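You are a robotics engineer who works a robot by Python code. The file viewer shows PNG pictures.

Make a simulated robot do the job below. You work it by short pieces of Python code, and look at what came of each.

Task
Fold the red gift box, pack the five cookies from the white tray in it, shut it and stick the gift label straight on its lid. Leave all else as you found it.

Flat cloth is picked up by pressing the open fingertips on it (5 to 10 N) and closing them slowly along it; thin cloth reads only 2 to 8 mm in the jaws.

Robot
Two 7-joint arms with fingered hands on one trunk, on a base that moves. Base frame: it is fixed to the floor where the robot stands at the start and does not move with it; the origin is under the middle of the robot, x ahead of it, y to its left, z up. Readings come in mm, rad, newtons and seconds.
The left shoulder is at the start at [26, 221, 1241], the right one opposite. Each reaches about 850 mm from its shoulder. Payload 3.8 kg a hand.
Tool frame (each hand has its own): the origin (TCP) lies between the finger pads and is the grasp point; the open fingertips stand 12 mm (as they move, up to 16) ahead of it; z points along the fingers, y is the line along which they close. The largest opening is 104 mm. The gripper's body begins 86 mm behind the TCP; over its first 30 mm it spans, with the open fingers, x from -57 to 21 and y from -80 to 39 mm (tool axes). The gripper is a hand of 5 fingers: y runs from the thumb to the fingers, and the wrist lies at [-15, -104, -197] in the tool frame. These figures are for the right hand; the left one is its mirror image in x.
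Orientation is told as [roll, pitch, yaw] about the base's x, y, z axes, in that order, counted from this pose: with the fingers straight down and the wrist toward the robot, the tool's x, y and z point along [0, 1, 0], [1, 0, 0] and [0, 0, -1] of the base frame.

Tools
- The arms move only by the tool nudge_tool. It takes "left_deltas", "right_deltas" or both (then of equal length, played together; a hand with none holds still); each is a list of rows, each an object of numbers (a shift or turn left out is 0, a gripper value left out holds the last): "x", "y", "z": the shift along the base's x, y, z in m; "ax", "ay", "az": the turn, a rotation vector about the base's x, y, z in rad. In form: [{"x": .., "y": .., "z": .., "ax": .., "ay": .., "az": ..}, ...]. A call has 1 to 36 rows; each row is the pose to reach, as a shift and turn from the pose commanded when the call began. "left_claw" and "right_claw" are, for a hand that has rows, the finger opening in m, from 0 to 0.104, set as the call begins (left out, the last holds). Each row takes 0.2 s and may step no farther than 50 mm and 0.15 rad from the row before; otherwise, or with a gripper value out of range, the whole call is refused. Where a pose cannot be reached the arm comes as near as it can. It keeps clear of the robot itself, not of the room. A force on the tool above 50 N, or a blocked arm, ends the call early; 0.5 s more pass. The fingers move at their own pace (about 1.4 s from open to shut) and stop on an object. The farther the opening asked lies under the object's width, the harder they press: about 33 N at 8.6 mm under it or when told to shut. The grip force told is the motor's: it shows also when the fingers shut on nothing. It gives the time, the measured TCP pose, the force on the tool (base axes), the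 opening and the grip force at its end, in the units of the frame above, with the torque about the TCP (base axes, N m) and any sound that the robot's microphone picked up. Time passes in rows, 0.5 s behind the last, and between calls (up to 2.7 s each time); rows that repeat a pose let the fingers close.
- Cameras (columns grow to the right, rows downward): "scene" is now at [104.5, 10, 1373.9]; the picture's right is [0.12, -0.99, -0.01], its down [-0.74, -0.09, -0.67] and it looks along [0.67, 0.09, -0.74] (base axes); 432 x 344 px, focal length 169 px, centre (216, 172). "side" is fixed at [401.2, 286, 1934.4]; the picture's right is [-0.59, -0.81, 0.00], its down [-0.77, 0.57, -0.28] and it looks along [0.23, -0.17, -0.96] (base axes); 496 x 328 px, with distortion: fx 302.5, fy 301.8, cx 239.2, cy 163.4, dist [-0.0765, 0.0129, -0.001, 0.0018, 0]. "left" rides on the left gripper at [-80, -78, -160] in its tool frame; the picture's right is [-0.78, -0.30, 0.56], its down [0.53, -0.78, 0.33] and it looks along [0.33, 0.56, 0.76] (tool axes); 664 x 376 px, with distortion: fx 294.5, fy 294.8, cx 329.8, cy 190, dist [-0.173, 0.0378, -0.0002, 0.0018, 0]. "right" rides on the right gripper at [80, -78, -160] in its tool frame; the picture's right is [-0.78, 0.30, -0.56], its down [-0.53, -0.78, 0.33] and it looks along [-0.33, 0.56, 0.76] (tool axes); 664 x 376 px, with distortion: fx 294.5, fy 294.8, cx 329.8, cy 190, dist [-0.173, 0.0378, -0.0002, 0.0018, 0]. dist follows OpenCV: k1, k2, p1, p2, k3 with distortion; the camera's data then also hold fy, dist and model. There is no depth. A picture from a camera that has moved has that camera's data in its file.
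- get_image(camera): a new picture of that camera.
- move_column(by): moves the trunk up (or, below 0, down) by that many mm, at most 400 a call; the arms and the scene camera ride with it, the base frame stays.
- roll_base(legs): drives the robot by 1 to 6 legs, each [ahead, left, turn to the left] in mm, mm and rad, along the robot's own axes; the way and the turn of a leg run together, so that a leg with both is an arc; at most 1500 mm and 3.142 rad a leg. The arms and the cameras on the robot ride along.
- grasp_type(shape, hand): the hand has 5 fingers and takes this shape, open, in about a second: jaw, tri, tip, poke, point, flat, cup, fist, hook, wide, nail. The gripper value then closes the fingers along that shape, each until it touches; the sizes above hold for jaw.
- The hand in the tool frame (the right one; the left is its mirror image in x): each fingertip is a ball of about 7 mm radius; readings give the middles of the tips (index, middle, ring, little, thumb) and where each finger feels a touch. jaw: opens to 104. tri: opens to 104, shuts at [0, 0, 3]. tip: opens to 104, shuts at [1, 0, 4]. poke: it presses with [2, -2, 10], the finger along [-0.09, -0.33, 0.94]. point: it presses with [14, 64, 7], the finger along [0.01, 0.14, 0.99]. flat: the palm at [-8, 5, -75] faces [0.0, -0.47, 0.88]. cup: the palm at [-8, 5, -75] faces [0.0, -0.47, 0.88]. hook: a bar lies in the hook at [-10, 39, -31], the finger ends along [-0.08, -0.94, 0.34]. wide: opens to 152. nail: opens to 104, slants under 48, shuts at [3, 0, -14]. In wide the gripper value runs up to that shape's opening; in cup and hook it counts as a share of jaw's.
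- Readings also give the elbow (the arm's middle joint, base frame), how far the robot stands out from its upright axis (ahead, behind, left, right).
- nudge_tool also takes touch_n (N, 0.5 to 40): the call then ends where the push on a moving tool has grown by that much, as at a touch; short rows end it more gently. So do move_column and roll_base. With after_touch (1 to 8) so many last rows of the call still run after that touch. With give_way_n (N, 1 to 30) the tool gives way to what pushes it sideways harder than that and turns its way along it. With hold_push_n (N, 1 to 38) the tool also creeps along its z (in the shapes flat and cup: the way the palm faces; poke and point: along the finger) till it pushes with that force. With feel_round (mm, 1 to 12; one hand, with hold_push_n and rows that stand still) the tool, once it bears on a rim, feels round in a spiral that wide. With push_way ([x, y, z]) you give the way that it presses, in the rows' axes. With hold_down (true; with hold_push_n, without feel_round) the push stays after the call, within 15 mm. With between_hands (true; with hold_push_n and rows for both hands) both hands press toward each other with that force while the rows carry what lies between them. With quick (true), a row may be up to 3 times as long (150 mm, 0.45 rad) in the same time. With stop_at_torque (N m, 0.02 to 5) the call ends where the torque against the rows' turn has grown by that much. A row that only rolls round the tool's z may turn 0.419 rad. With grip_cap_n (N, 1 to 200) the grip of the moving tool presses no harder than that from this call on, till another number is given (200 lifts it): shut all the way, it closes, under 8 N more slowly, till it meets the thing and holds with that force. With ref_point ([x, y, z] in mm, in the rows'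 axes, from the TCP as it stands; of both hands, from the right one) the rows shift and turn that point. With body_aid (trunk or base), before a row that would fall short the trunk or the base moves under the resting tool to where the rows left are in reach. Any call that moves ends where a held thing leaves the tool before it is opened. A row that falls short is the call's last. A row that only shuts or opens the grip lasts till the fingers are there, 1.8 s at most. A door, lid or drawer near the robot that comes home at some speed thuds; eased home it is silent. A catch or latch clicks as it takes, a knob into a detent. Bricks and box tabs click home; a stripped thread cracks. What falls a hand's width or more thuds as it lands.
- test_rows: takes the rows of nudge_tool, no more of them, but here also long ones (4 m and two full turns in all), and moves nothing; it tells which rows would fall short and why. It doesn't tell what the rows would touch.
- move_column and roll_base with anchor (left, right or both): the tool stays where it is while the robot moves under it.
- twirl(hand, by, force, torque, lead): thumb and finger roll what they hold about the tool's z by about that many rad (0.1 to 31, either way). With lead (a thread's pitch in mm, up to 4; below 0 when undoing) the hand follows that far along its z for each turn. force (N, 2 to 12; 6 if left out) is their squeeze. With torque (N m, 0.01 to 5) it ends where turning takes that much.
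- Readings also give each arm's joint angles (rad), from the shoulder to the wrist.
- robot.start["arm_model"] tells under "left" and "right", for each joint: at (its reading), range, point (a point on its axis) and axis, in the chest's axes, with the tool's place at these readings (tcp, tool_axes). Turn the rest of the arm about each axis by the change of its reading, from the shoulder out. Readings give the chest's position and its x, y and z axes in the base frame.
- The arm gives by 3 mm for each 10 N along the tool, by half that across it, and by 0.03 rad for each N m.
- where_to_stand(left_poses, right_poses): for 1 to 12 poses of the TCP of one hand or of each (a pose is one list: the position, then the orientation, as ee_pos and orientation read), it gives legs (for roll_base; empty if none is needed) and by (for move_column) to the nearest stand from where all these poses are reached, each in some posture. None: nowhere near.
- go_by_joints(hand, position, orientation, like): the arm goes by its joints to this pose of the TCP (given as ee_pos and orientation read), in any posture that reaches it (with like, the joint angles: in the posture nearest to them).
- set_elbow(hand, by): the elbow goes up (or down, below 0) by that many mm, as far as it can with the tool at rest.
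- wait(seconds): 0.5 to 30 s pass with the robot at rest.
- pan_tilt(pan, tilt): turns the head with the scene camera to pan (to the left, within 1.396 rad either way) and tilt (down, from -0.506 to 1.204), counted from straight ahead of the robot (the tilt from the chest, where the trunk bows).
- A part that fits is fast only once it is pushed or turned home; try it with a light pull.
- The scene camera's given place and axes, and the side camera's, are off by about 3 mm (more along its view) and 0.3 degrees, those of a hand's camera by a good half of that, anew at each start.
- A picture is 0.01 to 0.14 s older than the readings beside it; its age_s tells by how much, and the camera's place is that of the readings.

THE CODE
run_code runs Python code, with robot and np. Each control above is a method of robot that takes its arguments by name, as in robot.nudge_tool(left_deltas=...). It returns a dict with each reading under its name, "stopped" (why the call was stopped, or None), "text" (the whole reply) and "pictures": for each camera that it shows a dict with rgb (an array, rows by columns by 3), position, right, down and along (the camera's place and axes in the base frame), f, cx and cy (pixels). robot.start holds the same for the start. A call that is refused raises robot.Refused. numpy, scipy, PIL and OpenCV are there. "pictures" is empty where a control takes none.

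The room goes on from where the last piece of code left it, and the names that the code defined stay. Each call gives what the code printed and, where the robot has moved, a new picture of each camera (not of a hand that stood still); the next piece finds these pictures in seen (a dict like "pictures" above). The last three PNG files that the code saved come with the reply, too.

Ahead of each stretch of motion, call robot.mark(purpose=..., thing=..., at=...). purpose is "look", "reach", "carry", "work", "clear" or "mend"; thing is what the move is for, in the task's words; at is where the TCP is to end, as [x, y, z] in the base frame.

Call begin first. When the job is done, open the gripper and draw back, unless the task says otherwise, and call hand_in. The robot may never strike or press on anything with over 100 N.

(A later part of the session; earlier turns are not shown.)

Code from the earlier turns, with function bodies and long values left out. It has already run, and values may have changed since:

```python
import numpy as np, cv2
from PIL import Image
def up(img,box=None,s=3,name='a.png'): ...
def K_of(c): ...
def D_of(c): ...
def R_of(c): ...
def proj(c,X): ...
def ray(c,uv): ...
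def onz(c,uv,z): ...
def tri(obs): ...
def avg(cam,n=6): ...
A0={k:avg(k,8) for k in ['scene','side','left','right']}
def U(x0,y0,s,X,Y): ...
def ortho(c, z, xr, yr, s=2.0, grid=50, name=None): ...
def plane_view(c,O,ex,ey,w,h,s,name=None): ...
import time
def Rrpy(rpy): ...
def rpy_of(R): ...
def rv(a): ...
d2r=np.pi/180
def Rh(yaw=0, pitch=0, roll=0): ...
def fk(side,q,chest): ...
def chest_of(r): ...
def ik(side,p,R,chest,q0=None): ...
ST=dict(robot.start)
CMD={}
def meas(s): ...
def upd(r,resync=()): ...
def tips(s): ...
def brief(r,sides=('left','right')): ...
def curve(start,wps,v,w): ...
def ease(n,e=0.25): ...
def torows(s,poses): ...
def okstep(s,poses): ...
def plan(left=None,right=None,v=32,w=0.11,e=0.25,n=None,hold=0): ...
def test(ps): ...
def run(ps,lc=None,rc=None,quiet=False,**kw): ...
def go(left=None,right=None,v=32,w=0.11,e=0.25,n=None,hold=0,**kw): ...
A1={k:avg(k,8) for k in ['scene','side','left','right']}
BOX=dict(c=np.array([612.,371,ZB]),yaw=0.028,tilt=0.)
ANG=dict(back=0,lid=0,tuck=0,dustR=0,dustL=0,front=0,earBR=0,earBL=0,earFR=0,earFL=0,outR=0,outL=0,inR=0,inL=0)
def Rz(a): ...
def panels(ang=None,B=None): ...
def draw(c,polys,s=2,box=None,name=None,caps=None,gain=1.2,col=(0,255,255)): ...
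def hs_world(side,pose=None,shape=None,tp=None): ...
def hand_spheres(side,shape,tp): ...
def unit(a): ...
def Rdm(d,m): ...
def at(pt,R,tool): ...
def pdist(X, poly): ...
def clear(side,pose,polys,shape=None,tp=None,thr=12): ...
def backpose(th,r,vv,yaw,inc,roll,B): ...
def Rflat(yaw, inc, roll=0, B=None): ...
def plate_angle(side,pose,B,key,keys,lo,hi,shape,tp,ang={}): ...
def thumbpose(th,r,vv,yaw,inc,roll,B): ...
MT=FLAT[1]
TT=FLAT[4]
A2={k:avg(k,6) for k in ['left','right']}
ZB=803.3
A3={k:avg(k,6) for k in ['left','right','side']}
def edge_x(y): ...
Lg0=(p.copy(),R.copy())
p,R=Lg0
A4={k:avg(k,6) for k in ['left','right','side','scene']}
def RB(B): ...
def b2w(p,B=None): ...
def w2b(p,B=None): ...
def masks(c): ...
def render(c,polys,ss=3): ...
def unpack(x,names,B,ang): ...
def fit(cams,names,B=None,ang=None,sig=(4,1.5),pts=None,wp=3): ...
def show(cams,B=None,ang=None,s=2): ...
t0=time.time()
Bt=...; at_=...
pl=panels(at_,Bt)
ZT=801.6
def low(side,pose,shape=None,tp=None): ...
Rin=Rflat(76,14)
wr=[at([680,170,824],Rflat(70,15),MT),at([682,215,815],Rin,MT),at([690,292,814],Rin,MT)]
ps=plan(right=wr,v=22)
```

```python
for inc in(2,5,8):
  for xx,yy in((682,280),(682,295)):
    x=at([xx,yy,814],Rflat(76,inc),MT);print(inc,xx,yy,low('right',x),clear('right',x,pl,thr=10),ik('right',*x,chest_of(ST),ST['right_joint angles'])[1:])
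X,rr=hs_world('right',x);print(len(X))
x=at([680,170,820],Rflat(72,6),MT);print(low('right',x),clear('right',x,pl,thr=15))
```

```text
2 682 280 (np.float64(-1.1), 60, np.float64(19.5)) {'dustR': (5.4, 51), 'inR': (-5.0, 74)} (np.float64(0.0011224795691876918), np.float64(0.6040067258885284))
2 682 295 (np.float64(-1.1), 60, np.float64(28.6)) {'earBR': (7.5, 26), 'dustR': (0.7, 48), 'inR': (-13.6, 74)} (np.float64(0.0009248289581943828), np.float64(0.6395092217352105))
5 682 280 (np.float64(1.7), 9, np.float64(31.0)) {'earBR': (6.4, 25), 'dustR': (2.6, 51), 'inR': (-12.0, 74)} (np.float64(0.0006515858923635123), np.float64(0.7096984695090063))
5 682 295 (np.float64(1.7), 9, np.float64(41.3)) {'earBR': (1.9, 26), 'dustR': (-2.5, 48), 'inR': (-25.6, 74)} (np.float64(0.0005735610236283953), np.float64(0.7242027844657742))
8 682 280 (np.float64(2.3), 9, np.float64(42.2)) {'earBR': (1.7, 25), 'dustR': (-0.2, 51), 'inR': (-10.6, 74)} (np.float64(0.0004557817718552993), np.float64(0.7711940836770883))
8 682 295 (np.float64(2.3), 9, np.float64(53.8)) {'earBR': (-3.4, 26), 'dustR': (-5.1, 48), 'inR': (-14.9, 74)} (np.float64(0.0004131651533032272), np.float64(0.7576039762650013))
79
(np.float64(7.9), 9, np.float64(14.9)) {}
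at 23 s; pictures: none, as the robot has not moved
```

```python
res=[]
for yaw in(70,76):
 for inc in(6,8,10,12):
  for roll in(-4,-8,-12):
   for xx in(670,680,690):
    R_=Rflat(yaw,inc,roll);x=at([xx,272,814],R_,MT);lo=low('right',x)[0];x=(x[0]+[0,0,2.5-lo],R_)
    cs=[clear('right',(x[0]-[0,dy,0],R_),pl,thr=20) for dy in(0,30)]
    res.append((min(v[0] for c in cs for v in c.values()),yaw,inc,roll,xx,round(814+2.5-lo,1),cs[0]))
res.sort(key=lambda a:-a[0])
for a in res[:8]: print(a)
```

```text
(5.3, 76, 6, -12, 670, np.float64(816.6), {'earBR': (6.3, 1), 'dustR': (14.4, 35), 'inR': (5.3, 74)})
(4.7, 76, 8, -8, 680, np.float64(814.0), {'earBR': (5.0, 1), 'dustR': (8.3, 51), 'inR': (4.7, 74)})
(4.6, 76, 8, -12, 670, np.float64(815.5), {'earBR': (4.6, 1), 'dustR': (13.9, 35), 'inR': (8.9, 74)})
(4.3, 76, 10, -8, 670, np.float64(813.6), {'earBR': (4.3, 25), 'dustR': (12.4, 52), 'inR': (6.4, 74)})
(3.8, 76, 6, -8, 690, np.float64(814.4), {'earBR': (4.8, 1), 'dustR': (5.2, 35), 'inR': (3.8, 74)})
(3.1, 76, 6, -12, 680, np.float64(816.6), {'earBR': (3.8, 1), 'dustR': (8.9, 35), 'inR': (8.0, 74)})
(2.6, 76, 10, -8, 680, np.float64(813.6), {'earBR': (2.6, 1), 'dustR': (6.9, 51), 'inR': (9.5, 74)})
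(2.5, 76, 12, -4, 670, np.float64(811.9), {'earBR': (2.5, 25), 'dustR': (9.6, 52), 'inR': (4.3, 74)})
at 23 s; pictures: none, as the robot has not moved
```

```python
Rin=Rflat(76,8,-10)
wr=[at([690,160,828],Rflat(72,13,-7),MT),at([679,200,817],Rflat(76,10,-10),MT),at([677,272,815.5],Rin,MT)]
ps=plan(right=wr,v=20)
print([(low('right',x)[0],clear('right',x,pl,thr=5)) for x in ps['right']])
robot.mark(purpose='reach',thing='red gift box',at=wr[-1][0].round().tolist())
r=run(ps);print(tips('right'))
```

```text
[(np.float64(42.8), {}), (np.float64(35.1), {}), (np.float64(25.7), {}), (np.float64(16.8), {}), (np.float64(9.8), {}), (np.float64(5.4), {}), (np.float64(4.1), {}), (np.float64(3.2), {'earBR': (4.6, 3)}), (np.float64(2.9), {'earBR': (4.0, 2)}), (np.float64(3.0), {'earBR': (4.1, 2)}), (np.float64(3.2), {'earBR': (3.6, 1)})]
t 25.6 stopped: None
  right pos [637.9 188.  763.1] rpy [0.184, -0.336, 1.267] F [0.6, -0.4, 0.2] M [0.05, 0.02, -0.04] w 0.0 g 0.1 cmd-meas [-1.39 -2.14  0.71]
   | left_touch: [[-7.1, 3.6, 3.8], [9.3, -0.4, 3.8], -, -, [-1.7, -1.4, 2.2]]
   | right joints allow a turn about the tool's z of: [3.491, -0.175]
[[655.98 267.12 815.03]
 [678.55 274.48 814.09]
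 [698.28 258.44 811.  ]
 [714.34 230.35 812.11]
 [619.16 231.07 832.52]]
at 26 s; pictures: scene, right, side
```

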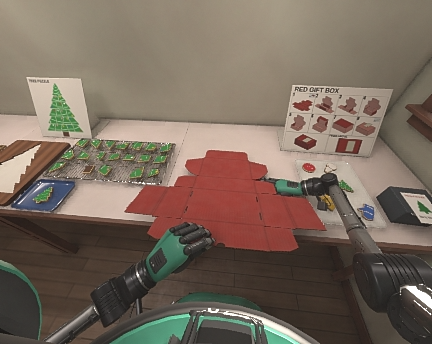

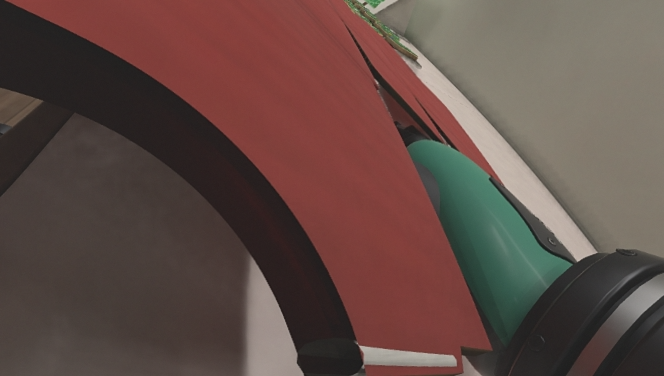

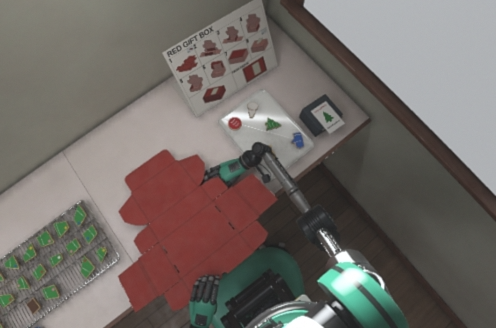

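```python
p,R=CMD['left'];pr,Rr_=CMD['right']
Lend=(np.array([366.,399,797]),R)
Rend=at([736,314,815],Rflat(73,9,0),MT)
print(ik('right',*Rend,chest_of(ST),ST['right_joint angles']),low('right',Rend),Rend[0]+Rend[1]@TT)
n=14;e=ease(n)
pL=[(p+(Lend[0]-p)*s,R) for s in e]
cR=curve(CMD['right'],[Rend],20,0.1)[1]
pR=[CMD['right']]*7+[cR(s) for s in ease(7)]
ps={'left':pL,'right':pR};test(ps)
robot.mark(purpose='work',thing='red gift box',at=Lend[0].round().tolist())
r=run(ps);print(tips('right'))
A5={k:avg(k,4) for k in ['left','right','side','scene']}
Bt,at_=fit([A5['side'],A5['scene'],A5['right']],['x','y','z','yaw','pitch','roll','front','back','lid'],dict(c=np.array([515.,374,812]),yaw=0.04,pitch=-0.12,roll=0),dict(back=-2,lid=0,front=7))
show({k:A5[k] for k in('side','scene','right')},Bt,at_)
```

```text
(array([ 0.84,  0.2 , -0.37,  0.46,  1.49, -1.17, -1.75]), np.float64(0.0033389956967071924), np.float64(0.4276286090959196)) (np.float64(3.4), 9, np.float64(70.8)) [673.13 272.9  825.44]
rows 14
every row is in reach
left fingertips at the last pose, as now bent (base frame): [[366.0, 390.0, 803.0], [377.0, 403.0, 800.0], [387.0, 415.0, 800.0], [392.0, 433.0, 808.0], [363.0, 396.0, 790.0]]
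right fingertips at the last pose, as now bent (base frame): [[712.0, 308.0, 813.0], [736.0, 314.0, 815.0], [755.0, 299.0, 817.0], [770.0, 270.0, 821.0], [673.0, 273.0, 825.0]]
t 28.9 stopped: None
  left pos [365.9 396.7 797.9] rpy [0.016, -1.088, -0.846] F [0.2, 0.5, 3.0] M [-0.06, -0.42, 0.14] w 1.0 g 9.0 cmd-meas [ 0.1  2.3 -0.9]
  right pos [701.2 227.6 763.9] rpy [0.002, -0.332, 1.297] F [0.3, -0.6, -0.4] M [0.05, 0.06, 0.01] w 0.0 g 0.1 cmd-meas [ 0.55 -1.81 -1.61]
   | left_touch: [[-5.4, 3.0, 5.5], [15.0, 5.1, 11.4], [29.5, 2.8, 5.8], -, [-1.7, -9.3, -9.2]]
   | right_touch: [[15.5, 38.9, -78.0], [-11.0, 83.9, -51.3], -, -, -]
   | left joints allow a turn about the tool's z of: [2.967, 0.0]
   | right joints allow a turn about the tool's z of: [1.92, 0.0]
[[713.11 311.25 817.97]
 [736.94 314.79 814.55]
 [755.37 299.02 817.44]
 [770.07 270.64 822.57]
 [672.93 274.88 827.08]]
{'x': 538.2, 'y': 370.1, 'z': 778.1, 'yaw': 17.7, 'pitch': 2.8, 'roll': 2.0, 'front': -8.3, 'back': 30.2, 'lid': -13.2}
at 29 s; pictures: scene, right, left, side, right_o.png, fixed_o.png
```

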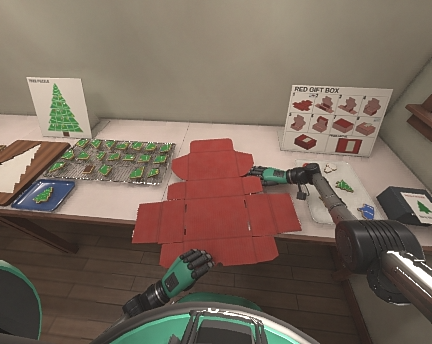

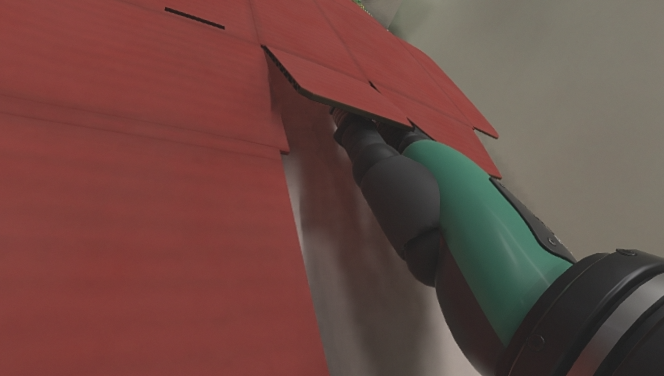

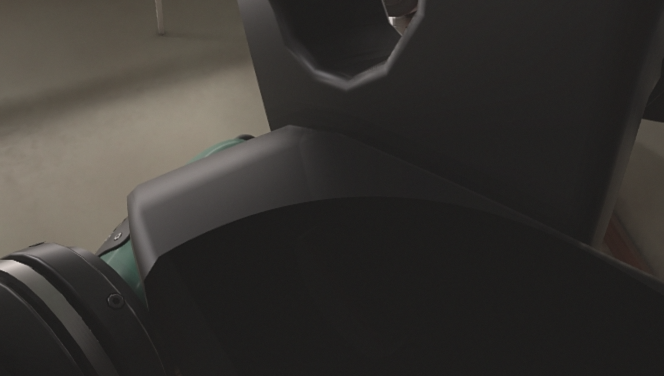

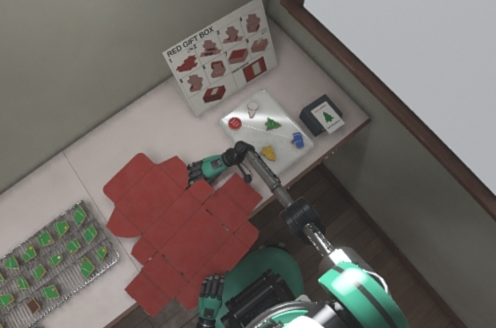

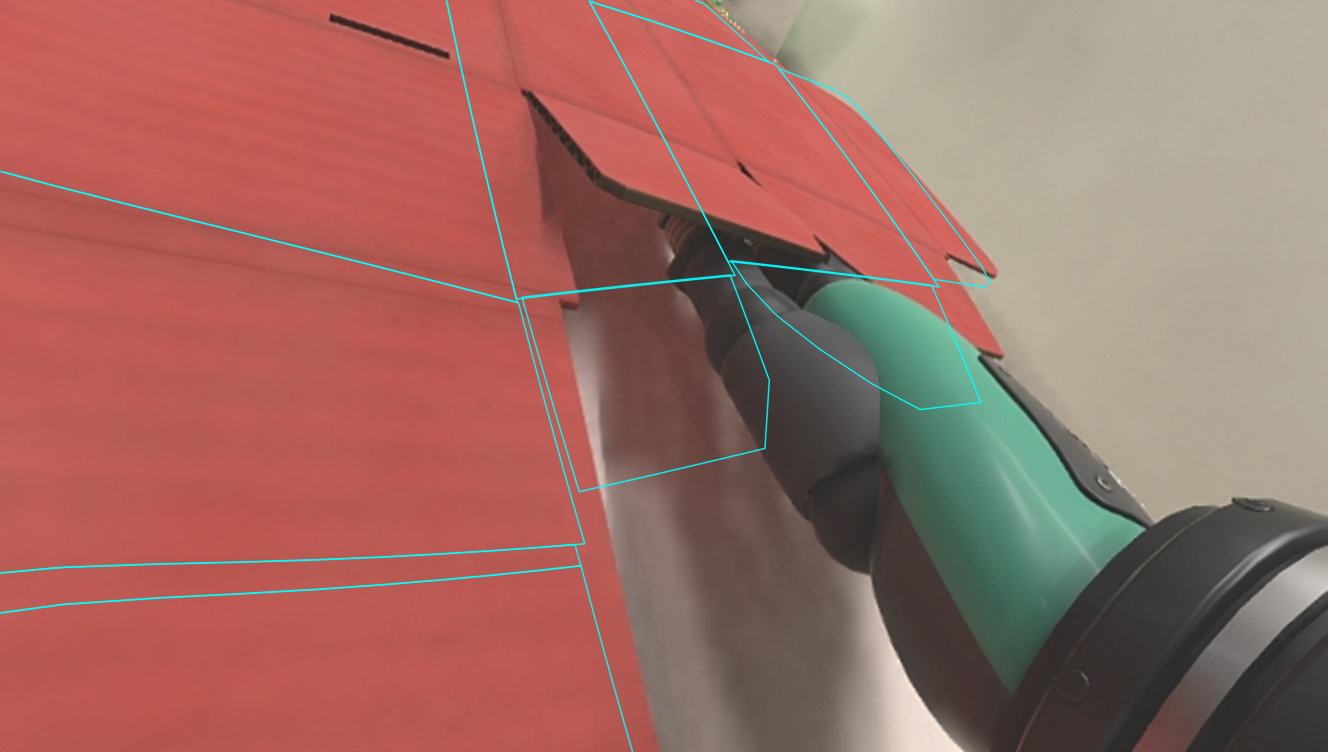

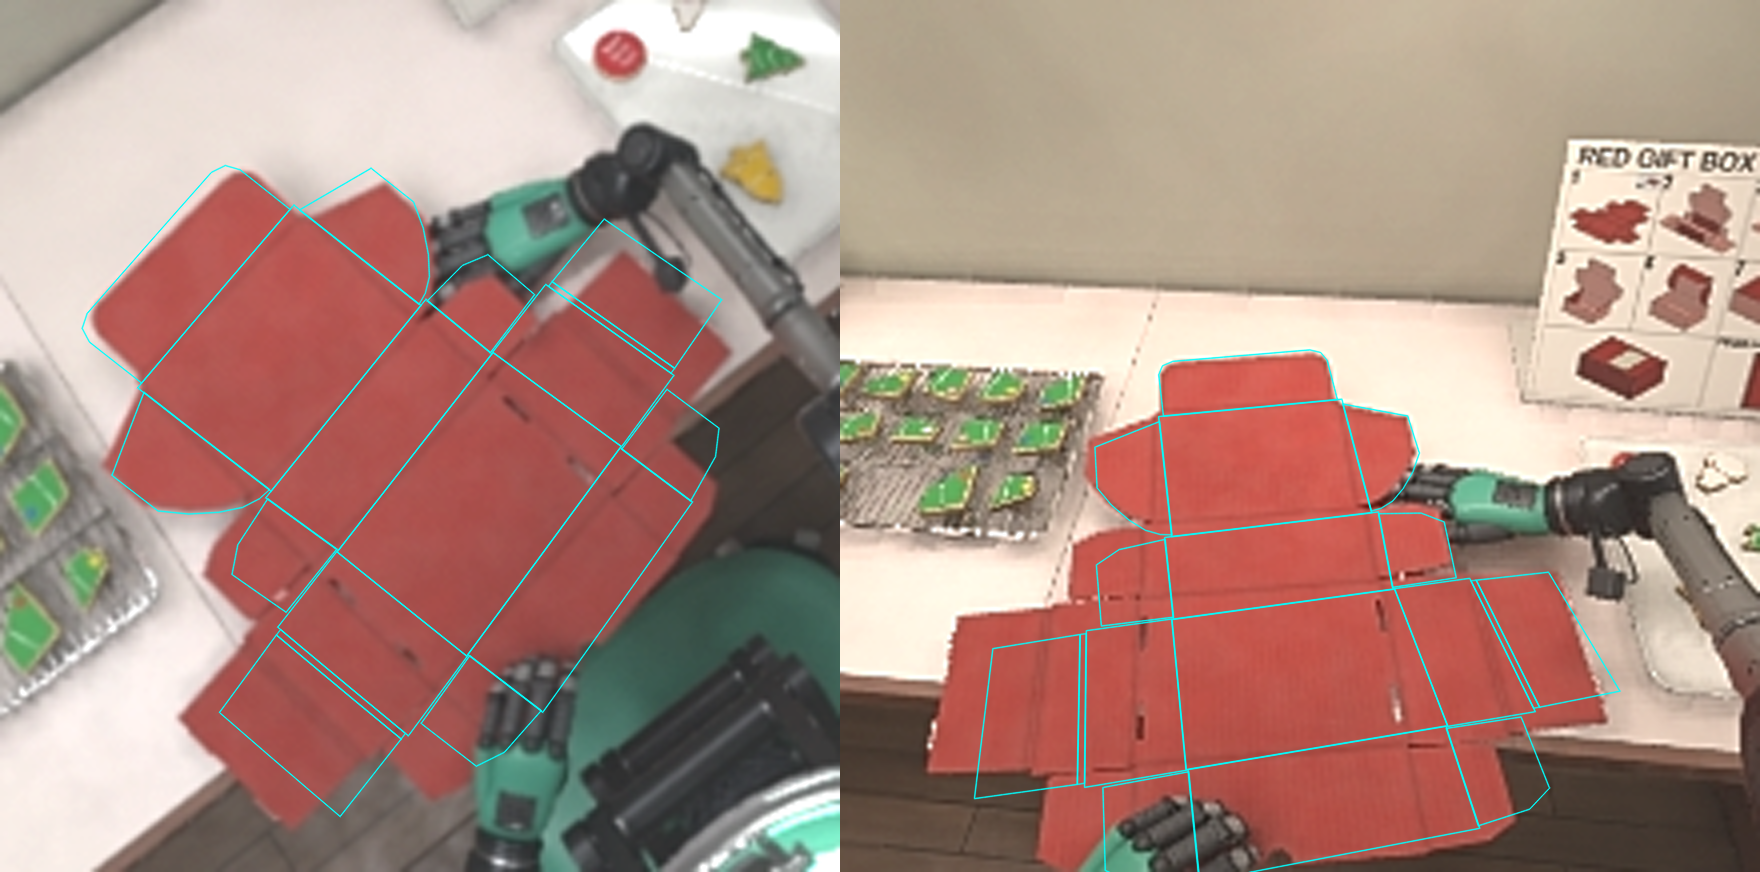

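```python
Bt,at_=fit([A5['side'],A5['scene']],['x','y','z','yaw','pitch','roll','front','back','lid'],dict(c=np.array([505.,410,808]),yaw=0.24,pitch=-0.10,roll=-0.04),dict(back=0,lid=0,front=5))
Bt,at_=fit([A5['side'],A5['scene'],A5['right']],['x','y','z','yaw','pitch','roll','front','back','lid','outR','earBR','dustR'],Bt,at_,sig=(2,))
show({k:A5[k] for k in('side','scene','right')},Bt,at_)
pl=panels(at_,Bt)
for k in('base','back','earBR','dustR','dustL','tuck','inR','inL','front'): print(k,pl[k].round().tolist())
```

```text
{'x': 518.8, 'y': 397.7, 'z': 809.0, 'yaw': 11.5, 'pitch': -15.1, 'roll': -1.0, 'front': 23.9, 'back': -15.4, 'lid': 7.4}
{'x': 519.5, 'y': 396.0, 'z': 807.4, 'yaw': 11.6, 'pitch': -16.3, 'roll': -0.3, 'front': 24.9, 'back': -18.2, 'lid': 13.6, 'outR': -0.9, 'earBR': -3.2, 'dustR': 8.4}
base [[470.0, 265.0, 786.0], [616.0, 295.0, 830.0], [569.0, 527.0, 829.0], [423.0, 497.0, 785.0]]
back [[616.0, 297.0, 830.0], [699.0, 314.0, 827.0], [652.0, 542.0, 826.0], [569.0, 525.0, 829.0]]
earBR [[617.0, 298.0, 830.0], [633.0, 227.0, 826.0], [693.0, 240.0, 824.0], [701.0, 266.0, 825.0], [697.0, 314.0, 827.0]]
dustR [[699.0, 322.0, 827.0], [703.0, 311.0, 829.0], [712.0, 297.0, 833.0], [728.0, 284.0, 838.0], [750.0, 272.0, 845.0], [775.0, 263.0, 852.0], [825.0, 273.0, 862.0], [837.0, 350.0, 856.0]]
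dustL [[656.0, 534.0, 826.0], [655.0, 547.0, 826.0], [659.0, 563.0, 828.0], [669.0, 581.0, 831.0], [685.0, 602.0, 834.0], [705.0, 620.0, 839.0], [754.0, 630.0, 850.0], [794.0, 563.0, 855.0]]
tuck [[843.0, 356.0, 858.0], [901.0, 368.0, 870.0], [912.0, 376.0, 872.0], [915.0, 390.0, 874.0], [881.0, 556.0, 873.0], [873.0, 568.0, 871.0], [859.0, 571.0, 869.0], [802.0, 559.0, 857.0]]
inR [[491.0, 177.0, 786.0], [511.0, 96.0, 786.0], [646.0, 124.0, 827.0], [632.0, 206.0, 828.0]]
inL [[548.0, 615.0, 827.0], [529.0, 696.0, 826.0], [394.0, 668.0, 786.0], [408.0, 586.0, 785.0]]
front [[423.0, 495.0, 785.0], [341.0, 479.0, 798.0], [387.0, 250.0, 799.0], [470.0, 267.0, 786.0]]
at 29 s; pictures: right_o.png, fixed_o.png
```

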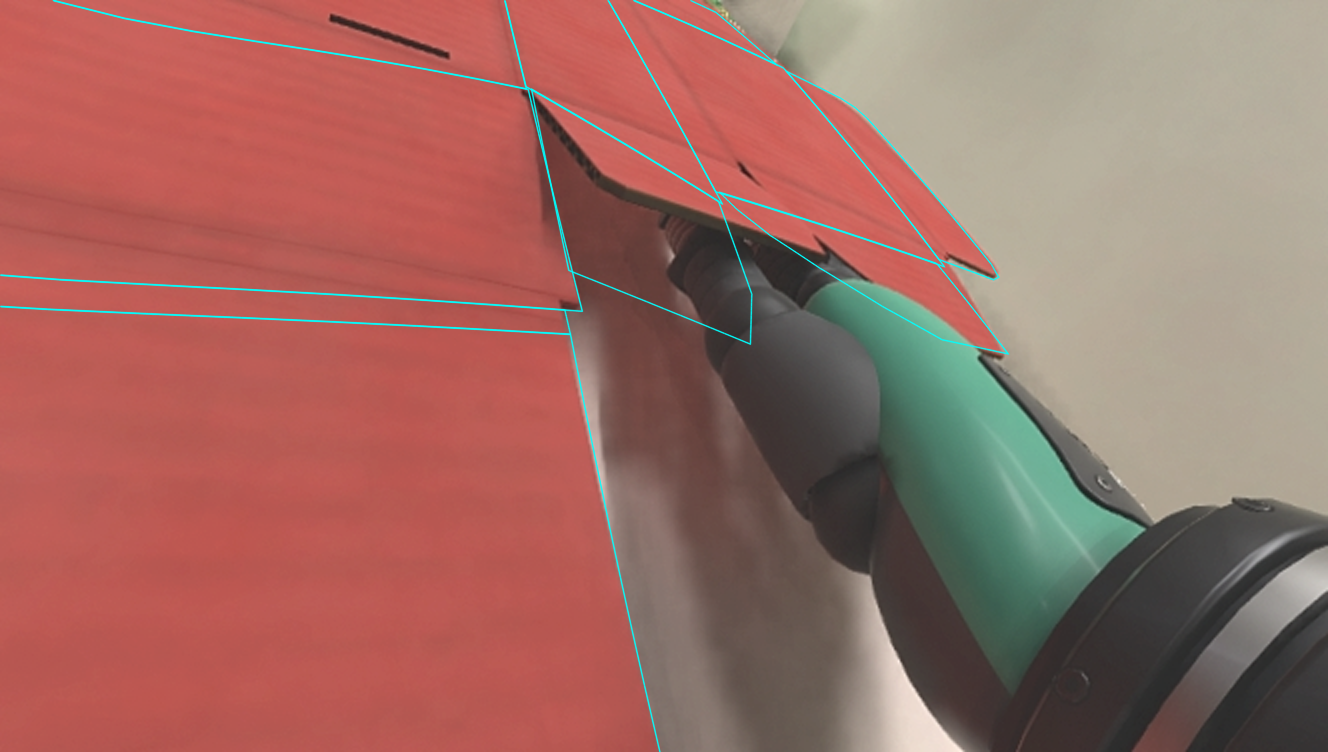

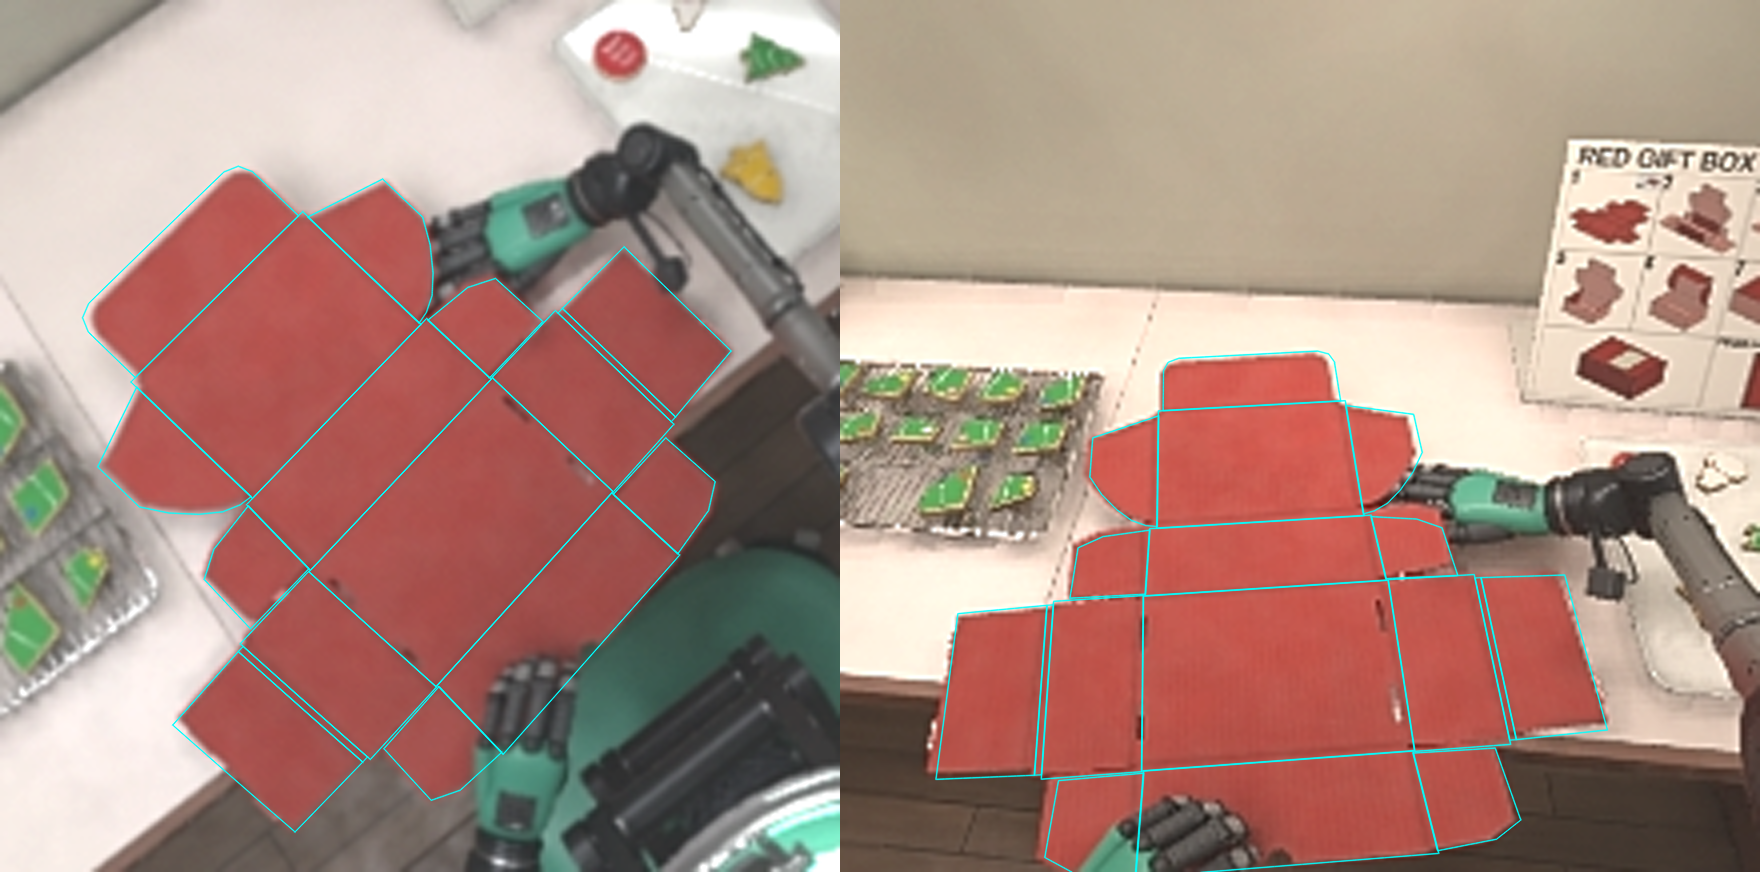

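```python
HA,HB,HW=77.7,117.5,84.
def panels(ang=None,B=None):
    a=dict(ANG);a.update(ang or {});out={}
    def child(fr,o,d,ang):
        O,e1,e2,n=fr;Oc=O+o[0]*e1+o[1]*e2;dd=d[0]*e1+d[1]*e2;h=np.cross(n,dd);t=ang*d2r
        return (Oc,dd*np.cos(t)+n*np.sin(t),h,n*np.cos(t)-dd*np.sin(t))
    def put(k,fr,poly): out[k]=b2w([fr[0]+p[0]*fr[1]+p[1]*fr[2] for p in poly],B)
    rect=lambda l,w:[(0,-w),(l,-w),(l,w),(0,w)]
    F=(np.zeros(3),)+tuple(np.eye(3));put('base',F,[(-HA,-HB),(HA,-HB),(HA,HB),(-HA,HB)])
    ear=[(0,2),(72,3),(72,64),(48,77),(0,82)];dust=[(0,2),(12,4),(27,11),(43,25),(60,45),(73.5,67),(73.5,118),(0,144)]
    for k,sg,nm in(('back',1,('earBL','earBR')),('front',-1,('earFR','earFL'))):
        W=child(F,(sg*HA,0),(sg,0),a[k]);put(k,W,rect(HW,116))
        for s2,e in zip((1,-1),nm): put(e,child(W,(0,s2*115.5),(0,s2),a[e]),[(t,-s2*h) for t,h in ear])
        if k=='back':
            Ld=child(W,(HW,0),(1,0),a['lid']);put('lid',Ld,rect(151,108))
            put('tuck',child(Ld,(151,0),(1,0),a['tuck']),[(0,-102.5),(59,-102.5),(72,-97),(78,-84),(78,84),(72,97),(59,102.5),(0,102.5)])
            for s2,e in((1,'dustL'),(-1,'dustR')): put(e,child(Ld,(0,s2*107.5),(0,s2),a[e]),[(t,-s2*h) for t,h in dust])
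    for s2,k in((1,'L'),(-1,'R')):
        W=child(F,(0,s2*HB),(0,s2),a['out'+k]);put('out'+k,W,rect(HW,78.5))
        Bd=child(W,(HW,0),(1,0),a['in'+k]/2);put('br'+k,Bd,rect(6.5,74.5))
        put('in'+k,child(Bd,(6.5,0),(1,0),a['in'+k]/2),[(0,-74.5),(81,-71),(81,71),(0,74.5)])
    return out
BF=dict(c=np.array([613.5,370.5,ZB]),yaw=0.03)
def camfix(c,x):
    c=dict(c);Rm=R_of(c);Rn=rv(np.array(x[3:6])*0.002).T@Rm
    c['position']=c['position']+np.array(x[:3])@Rm;c['right'],c['down'],c['along']=Rn;return c
def calib(cams,B):
    M=[masks(c) for c in cams];pl=panels({},B);x=np.zeros(6)
    res=lambda x:np.concatenate([cv2.GaussianBlur((render(camfix(c,x),pl)-m[0])*m[1],(0,0),1.5)[::2,::2].ravel() for c,m in zip(cams,M)]+[x*np.array([.05,.05,.015,.05,.05,.05])])
    for it in range(6):
        J=np.array([(res(x+e)-res(x-e))/2 for e in np.eye(6)]).T;x=x-np.linalg.lstsq(J,res(x),rcond=None)[0]
    return x
CF={'side':calib([A1['side'],A3['side']],BF),'scene':calib([A1['scene'],A0['scene']],BF)}
CF['left']=calib([A0['left'],A1['left'],A2['left']],BF);CF['right']=calib([A0['right'],A1['right'],A2['right']],BF)
print(CF)
def fx(A): return {k:camfix(c,CF[k]) for k,c in A.items()}
draw(fx(A1)['right'],panels({},BF),2,name='a.png');draw(fx(A2)['right'],panels({},BF),2,name='b.png');draw(fx(A1)['side'],panels({},BF),5,box=(90,100,290,300),name='c.png')
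```

```text
{'side': array([ -2.67,   2.16, -21.79,   2.62,   1.56,  -1.35]), 'scene': array([ 3.18, -0.38,  0.77,  1.16,  1.64,  1.66]), 'left': array([ 0.28, -1.07,  0.57,  1.11, -0.55, -0.13]), 'right': array([ 3.63,  0.4 ,  5.49,  4.23, -1.73,  0.56])}
at 29 s; pictures: a.png, b.png, c.png
```

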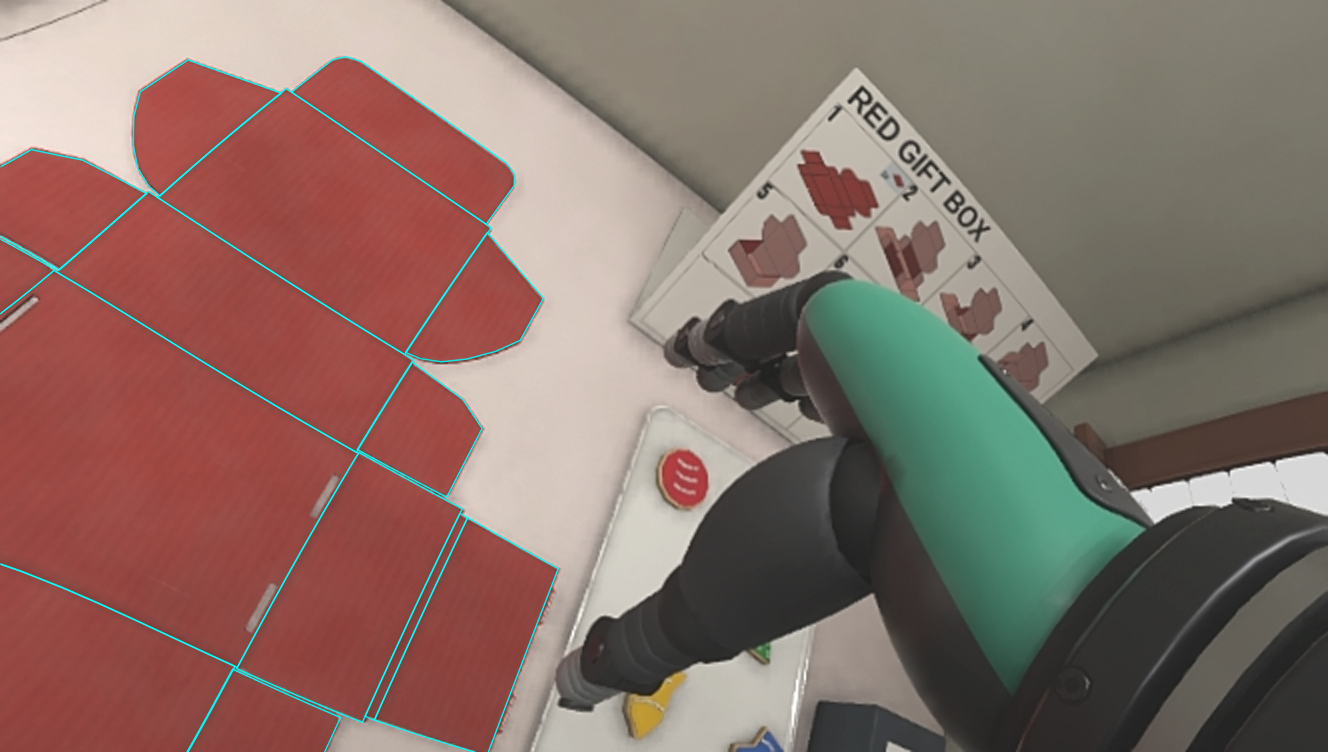

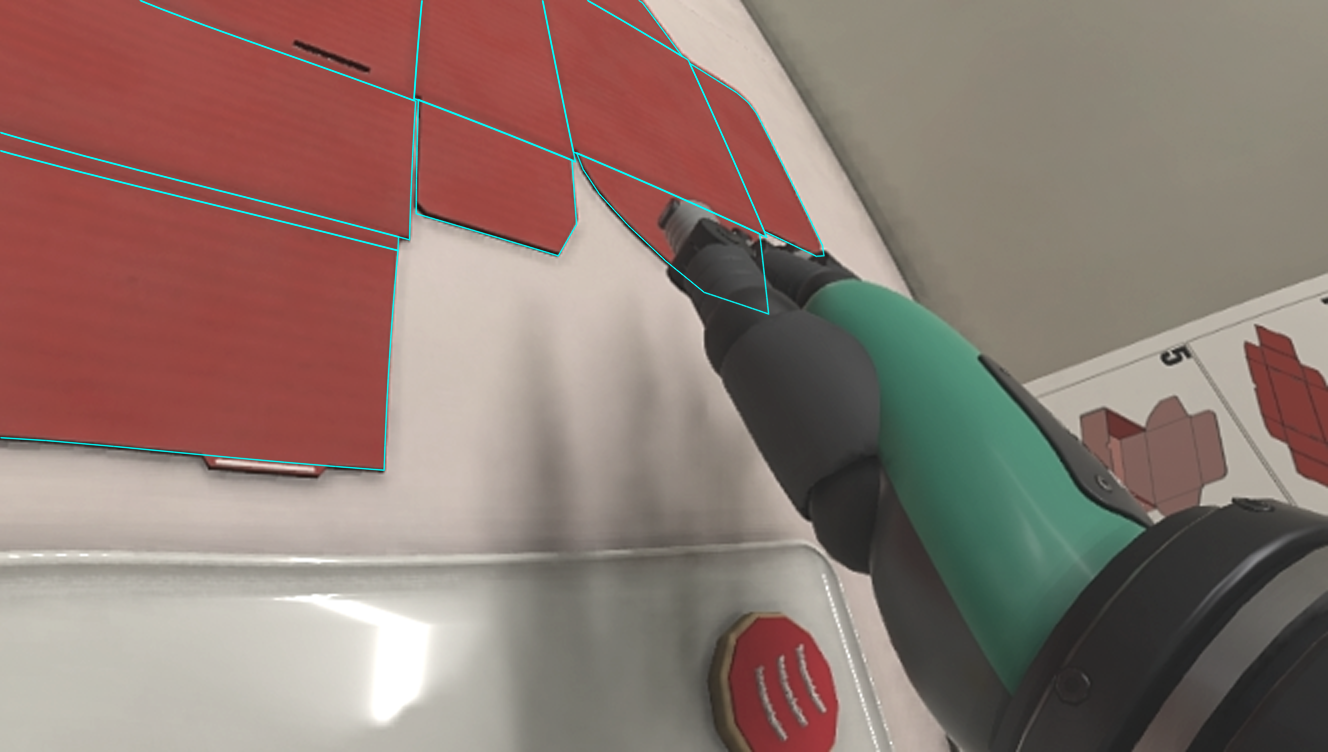

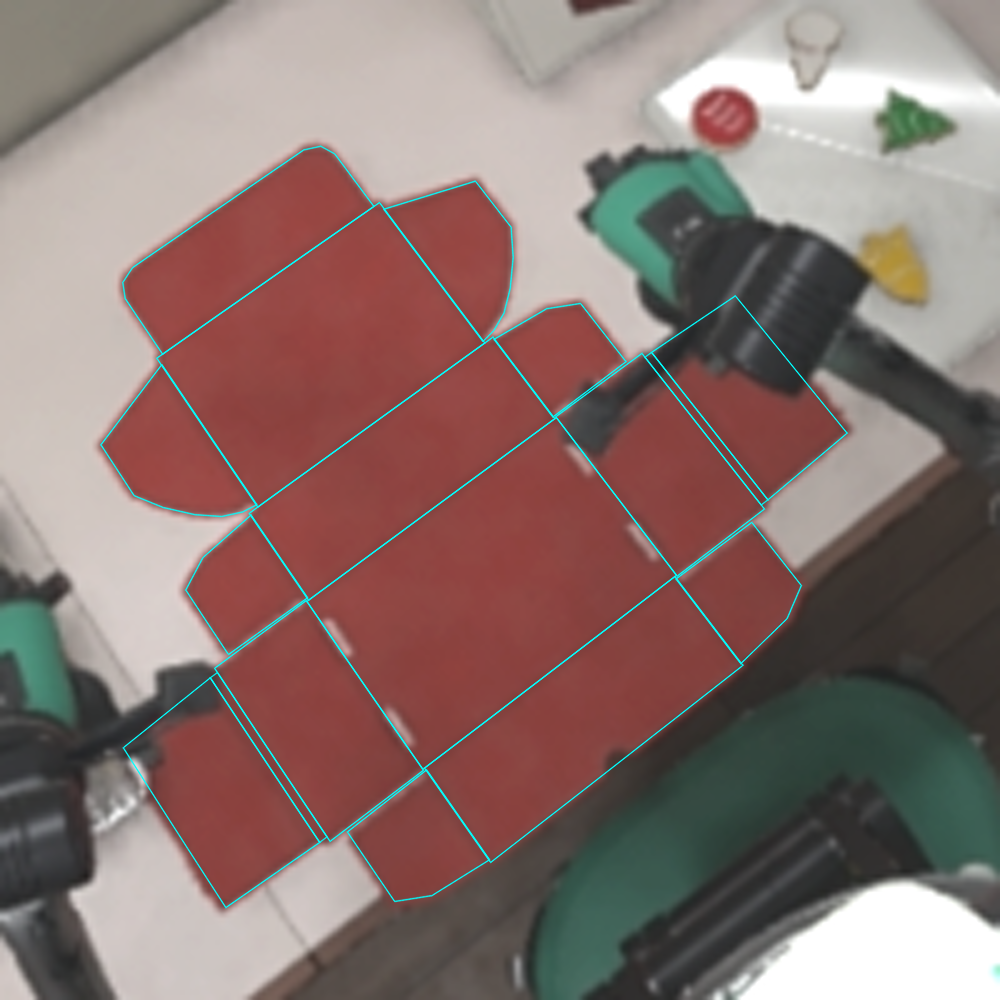

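```python
def masks(c):
    im=c['rgb'].astype(np.float32)+3;r,g,b=im[...,0],im[...,1],im[...,2]
    core=(r/np.maximum(g,b)>1.65)&(r>35);d=r-g
    core_e=cv2.erode(core.astype(np.uint8),np.ones((3,3),np.uint8)).astype(np.float32)
    ref=cv2.GaussianBlur(d*core_e,(0,0),3)/(cv2.GaussianBlur(core_e,(0,0),3)+1e-6)
    near=cv2.dilate(core_e,np.ones((7,7),np.uint8))>0
    red=np.where(near,np.clip((d-12)/np.maximum(ref-12,10),0,1),0);red[core_e>0]=1
    known=(core|((g>75)&~(g>1.12*r))).astype(np.uint8)
    known=cv2.morphologyEx(known,cv2.MORPH_CLOSE,np.ones((5,5),np.uint8))
    return red.astype(np.float32),known.astype(np.float32)
def calib(cams,B,pr):
    M=[masks(c) for c in cams];pl=panels({},B);x=np.zeros(6)
    res=lambda x:np.concatenate([cv2.GaussianBlur((render(camfix(c,x),pl)-m[0])*m[1],(0,0),1.5)[::2,::2].ravel() for c,m in zip(cams,M)]+[x*np.array(pr)])
    for it in range(6):
        J=np.array([(res(x+e)-res(x-e))/2 for e in np.eye(6)]).T;x=x-np.linalg.lstsq(J,res(x),rcond=None)[0]
    return x
CF={'side':calib([A1['side'],A3['side']],BF,[.05,.05,.03,.05,.05,.05]),'scene':calib([A1['scene'],A0['scene']],BF,[.05,.05,.03,.05,.05,.05])}
CF['left']=calib([A0['left'],A1['left'],A2['left']],BF,[.8]*3+[.4]*3);CF['right']=calib([A0['right'],A1['right'],A2['right']],BF,[.8]*3+[.4]*3)
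print(CF)
F5=fx(A5);cr=F5['right'];P2=lambda X,Y:U(0,0,2,X,Y)
pts=[(cr,'base',1,P2(525,92)),(cr,'earBR',1,P2(600,175)),(cr,'earBR',2,P2(826,250)),(cr,'earBR',4,P2(740,162)),(cr,'outR',2,P2(577,301)),(cr,'dustR',6,P2(1003,353)),(cr,'lid',1,P2(947,256))]
Bt,at_=fit([F5['side'],F5['scene']],['x','y','z','yaw','pitch','roll','front','back','lid','outR','earBR','dustR'],dict(c=np.array([516.,398,810]),yaw=0.2,pitch=-0.12,roll=-0.02),dict(back=0,lid=0,front=8,earBR=8),sig=(2,),pts=pts,wp=0.3)
show({k:F5[k] for k in('side','scene','right')},Bt,at_)
pl=panels(at_,Bt)
for k in('base','back','earBR','dustR','dustL','tuck','inR','inL','front'): print(k,pl[k].round().tolist())
```

```text
{'side': array([ -2.02,   2.55, -19.33,   2.64,   1.21,  -1.67]), 'scene': array([1.49, 1.08, 0.67, 1.11, 2.24, 0.3 ]), 'left': array([ 0.82, -1.5 ,  0.81,  0.28, -0.67,  0.05]), 'right': array([ 2.82,  0.64,  5.37,  3.92, -1.07,  0.71])}
{'x': 519.4, 'y': 397.2, 'z': 815.8, 'yaw': 11.5, 'pitch': -7.3, 'roll': -1.2, 'front': 10.5, 'back': 2.9, 'lid': -3.1, 'outR': -0.2, 'earBR': 13.5, 'dustR': 0.8}
base [[467.0, 267.0, 808.0], [618.0, 297.0, 828.0], [572.0, 528.0, 823.0], [421.0, 497.0, 803.0]]
back [[618.0, 299.0, 828.0], [699.0, 316.0, 843.0], [653.0, 543.0, 838.0], [572.0, 526.0, 823.0]]
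earBR [[620.0, 300.0, 828.0], [631.0, 231.0, 847.0], [690.0, 243.0, 857.0], [699.0, 269.0, 854.0], [697.0, 316.0, 843.0]]
dustR [[699.0, 324.0, 843.0], [703.0, 313.0, 844.0], [713.0, 300.0, 845.0], [730.0, 287.0, 847.0], [753.0, 274.0, 850.0], [777.0, 265.0, 854.0], [826.0, 275.0, 860.0], [837.0, 352.0, 861.0]]
dustL [[657.0, 535.0, 839.0], [656.0, 547.0, 839.0], [660.0, 563.0, 839.0], [671.0, 582.0, 841.0], [687.0, 602.0, 843.0], [705.0, 620.0, 845.0], [755.0, 630.0, 851.0], [795.0, 563.0, 856.0]]
tuck [[843.0, 359.0, 861.0], [900.0, 370.0, 869.0], [912.0, 378.0, 870.0], [915.0, 392.0, 871.0], [882.0, 557.0, 867.0], [874.0, 569.0, 866.0], [860.0, 571.0, 864.0], [802.0, 560.0, 857.0]]
inR [[488.0, 179.0, 810.0], [508.0, 100.0, 812.0], [646.0, 128.0, 830.0], [633.0, 208.0, 829.0]]
inL [[551.0, 616.0, 821.0], [531.0, 695.0, 819.0], [393.0, 666.0, 801.0], [406.0, 586.0, 802.0]]
front [[421.0, 496.0, 804.0], [339.0, 479.0, 808.0], [385.0, 252.0, 813.0], [467.0, 268.0, 808.0]]
at 29 s; pictures: right_o.png, fixed_o.png
```

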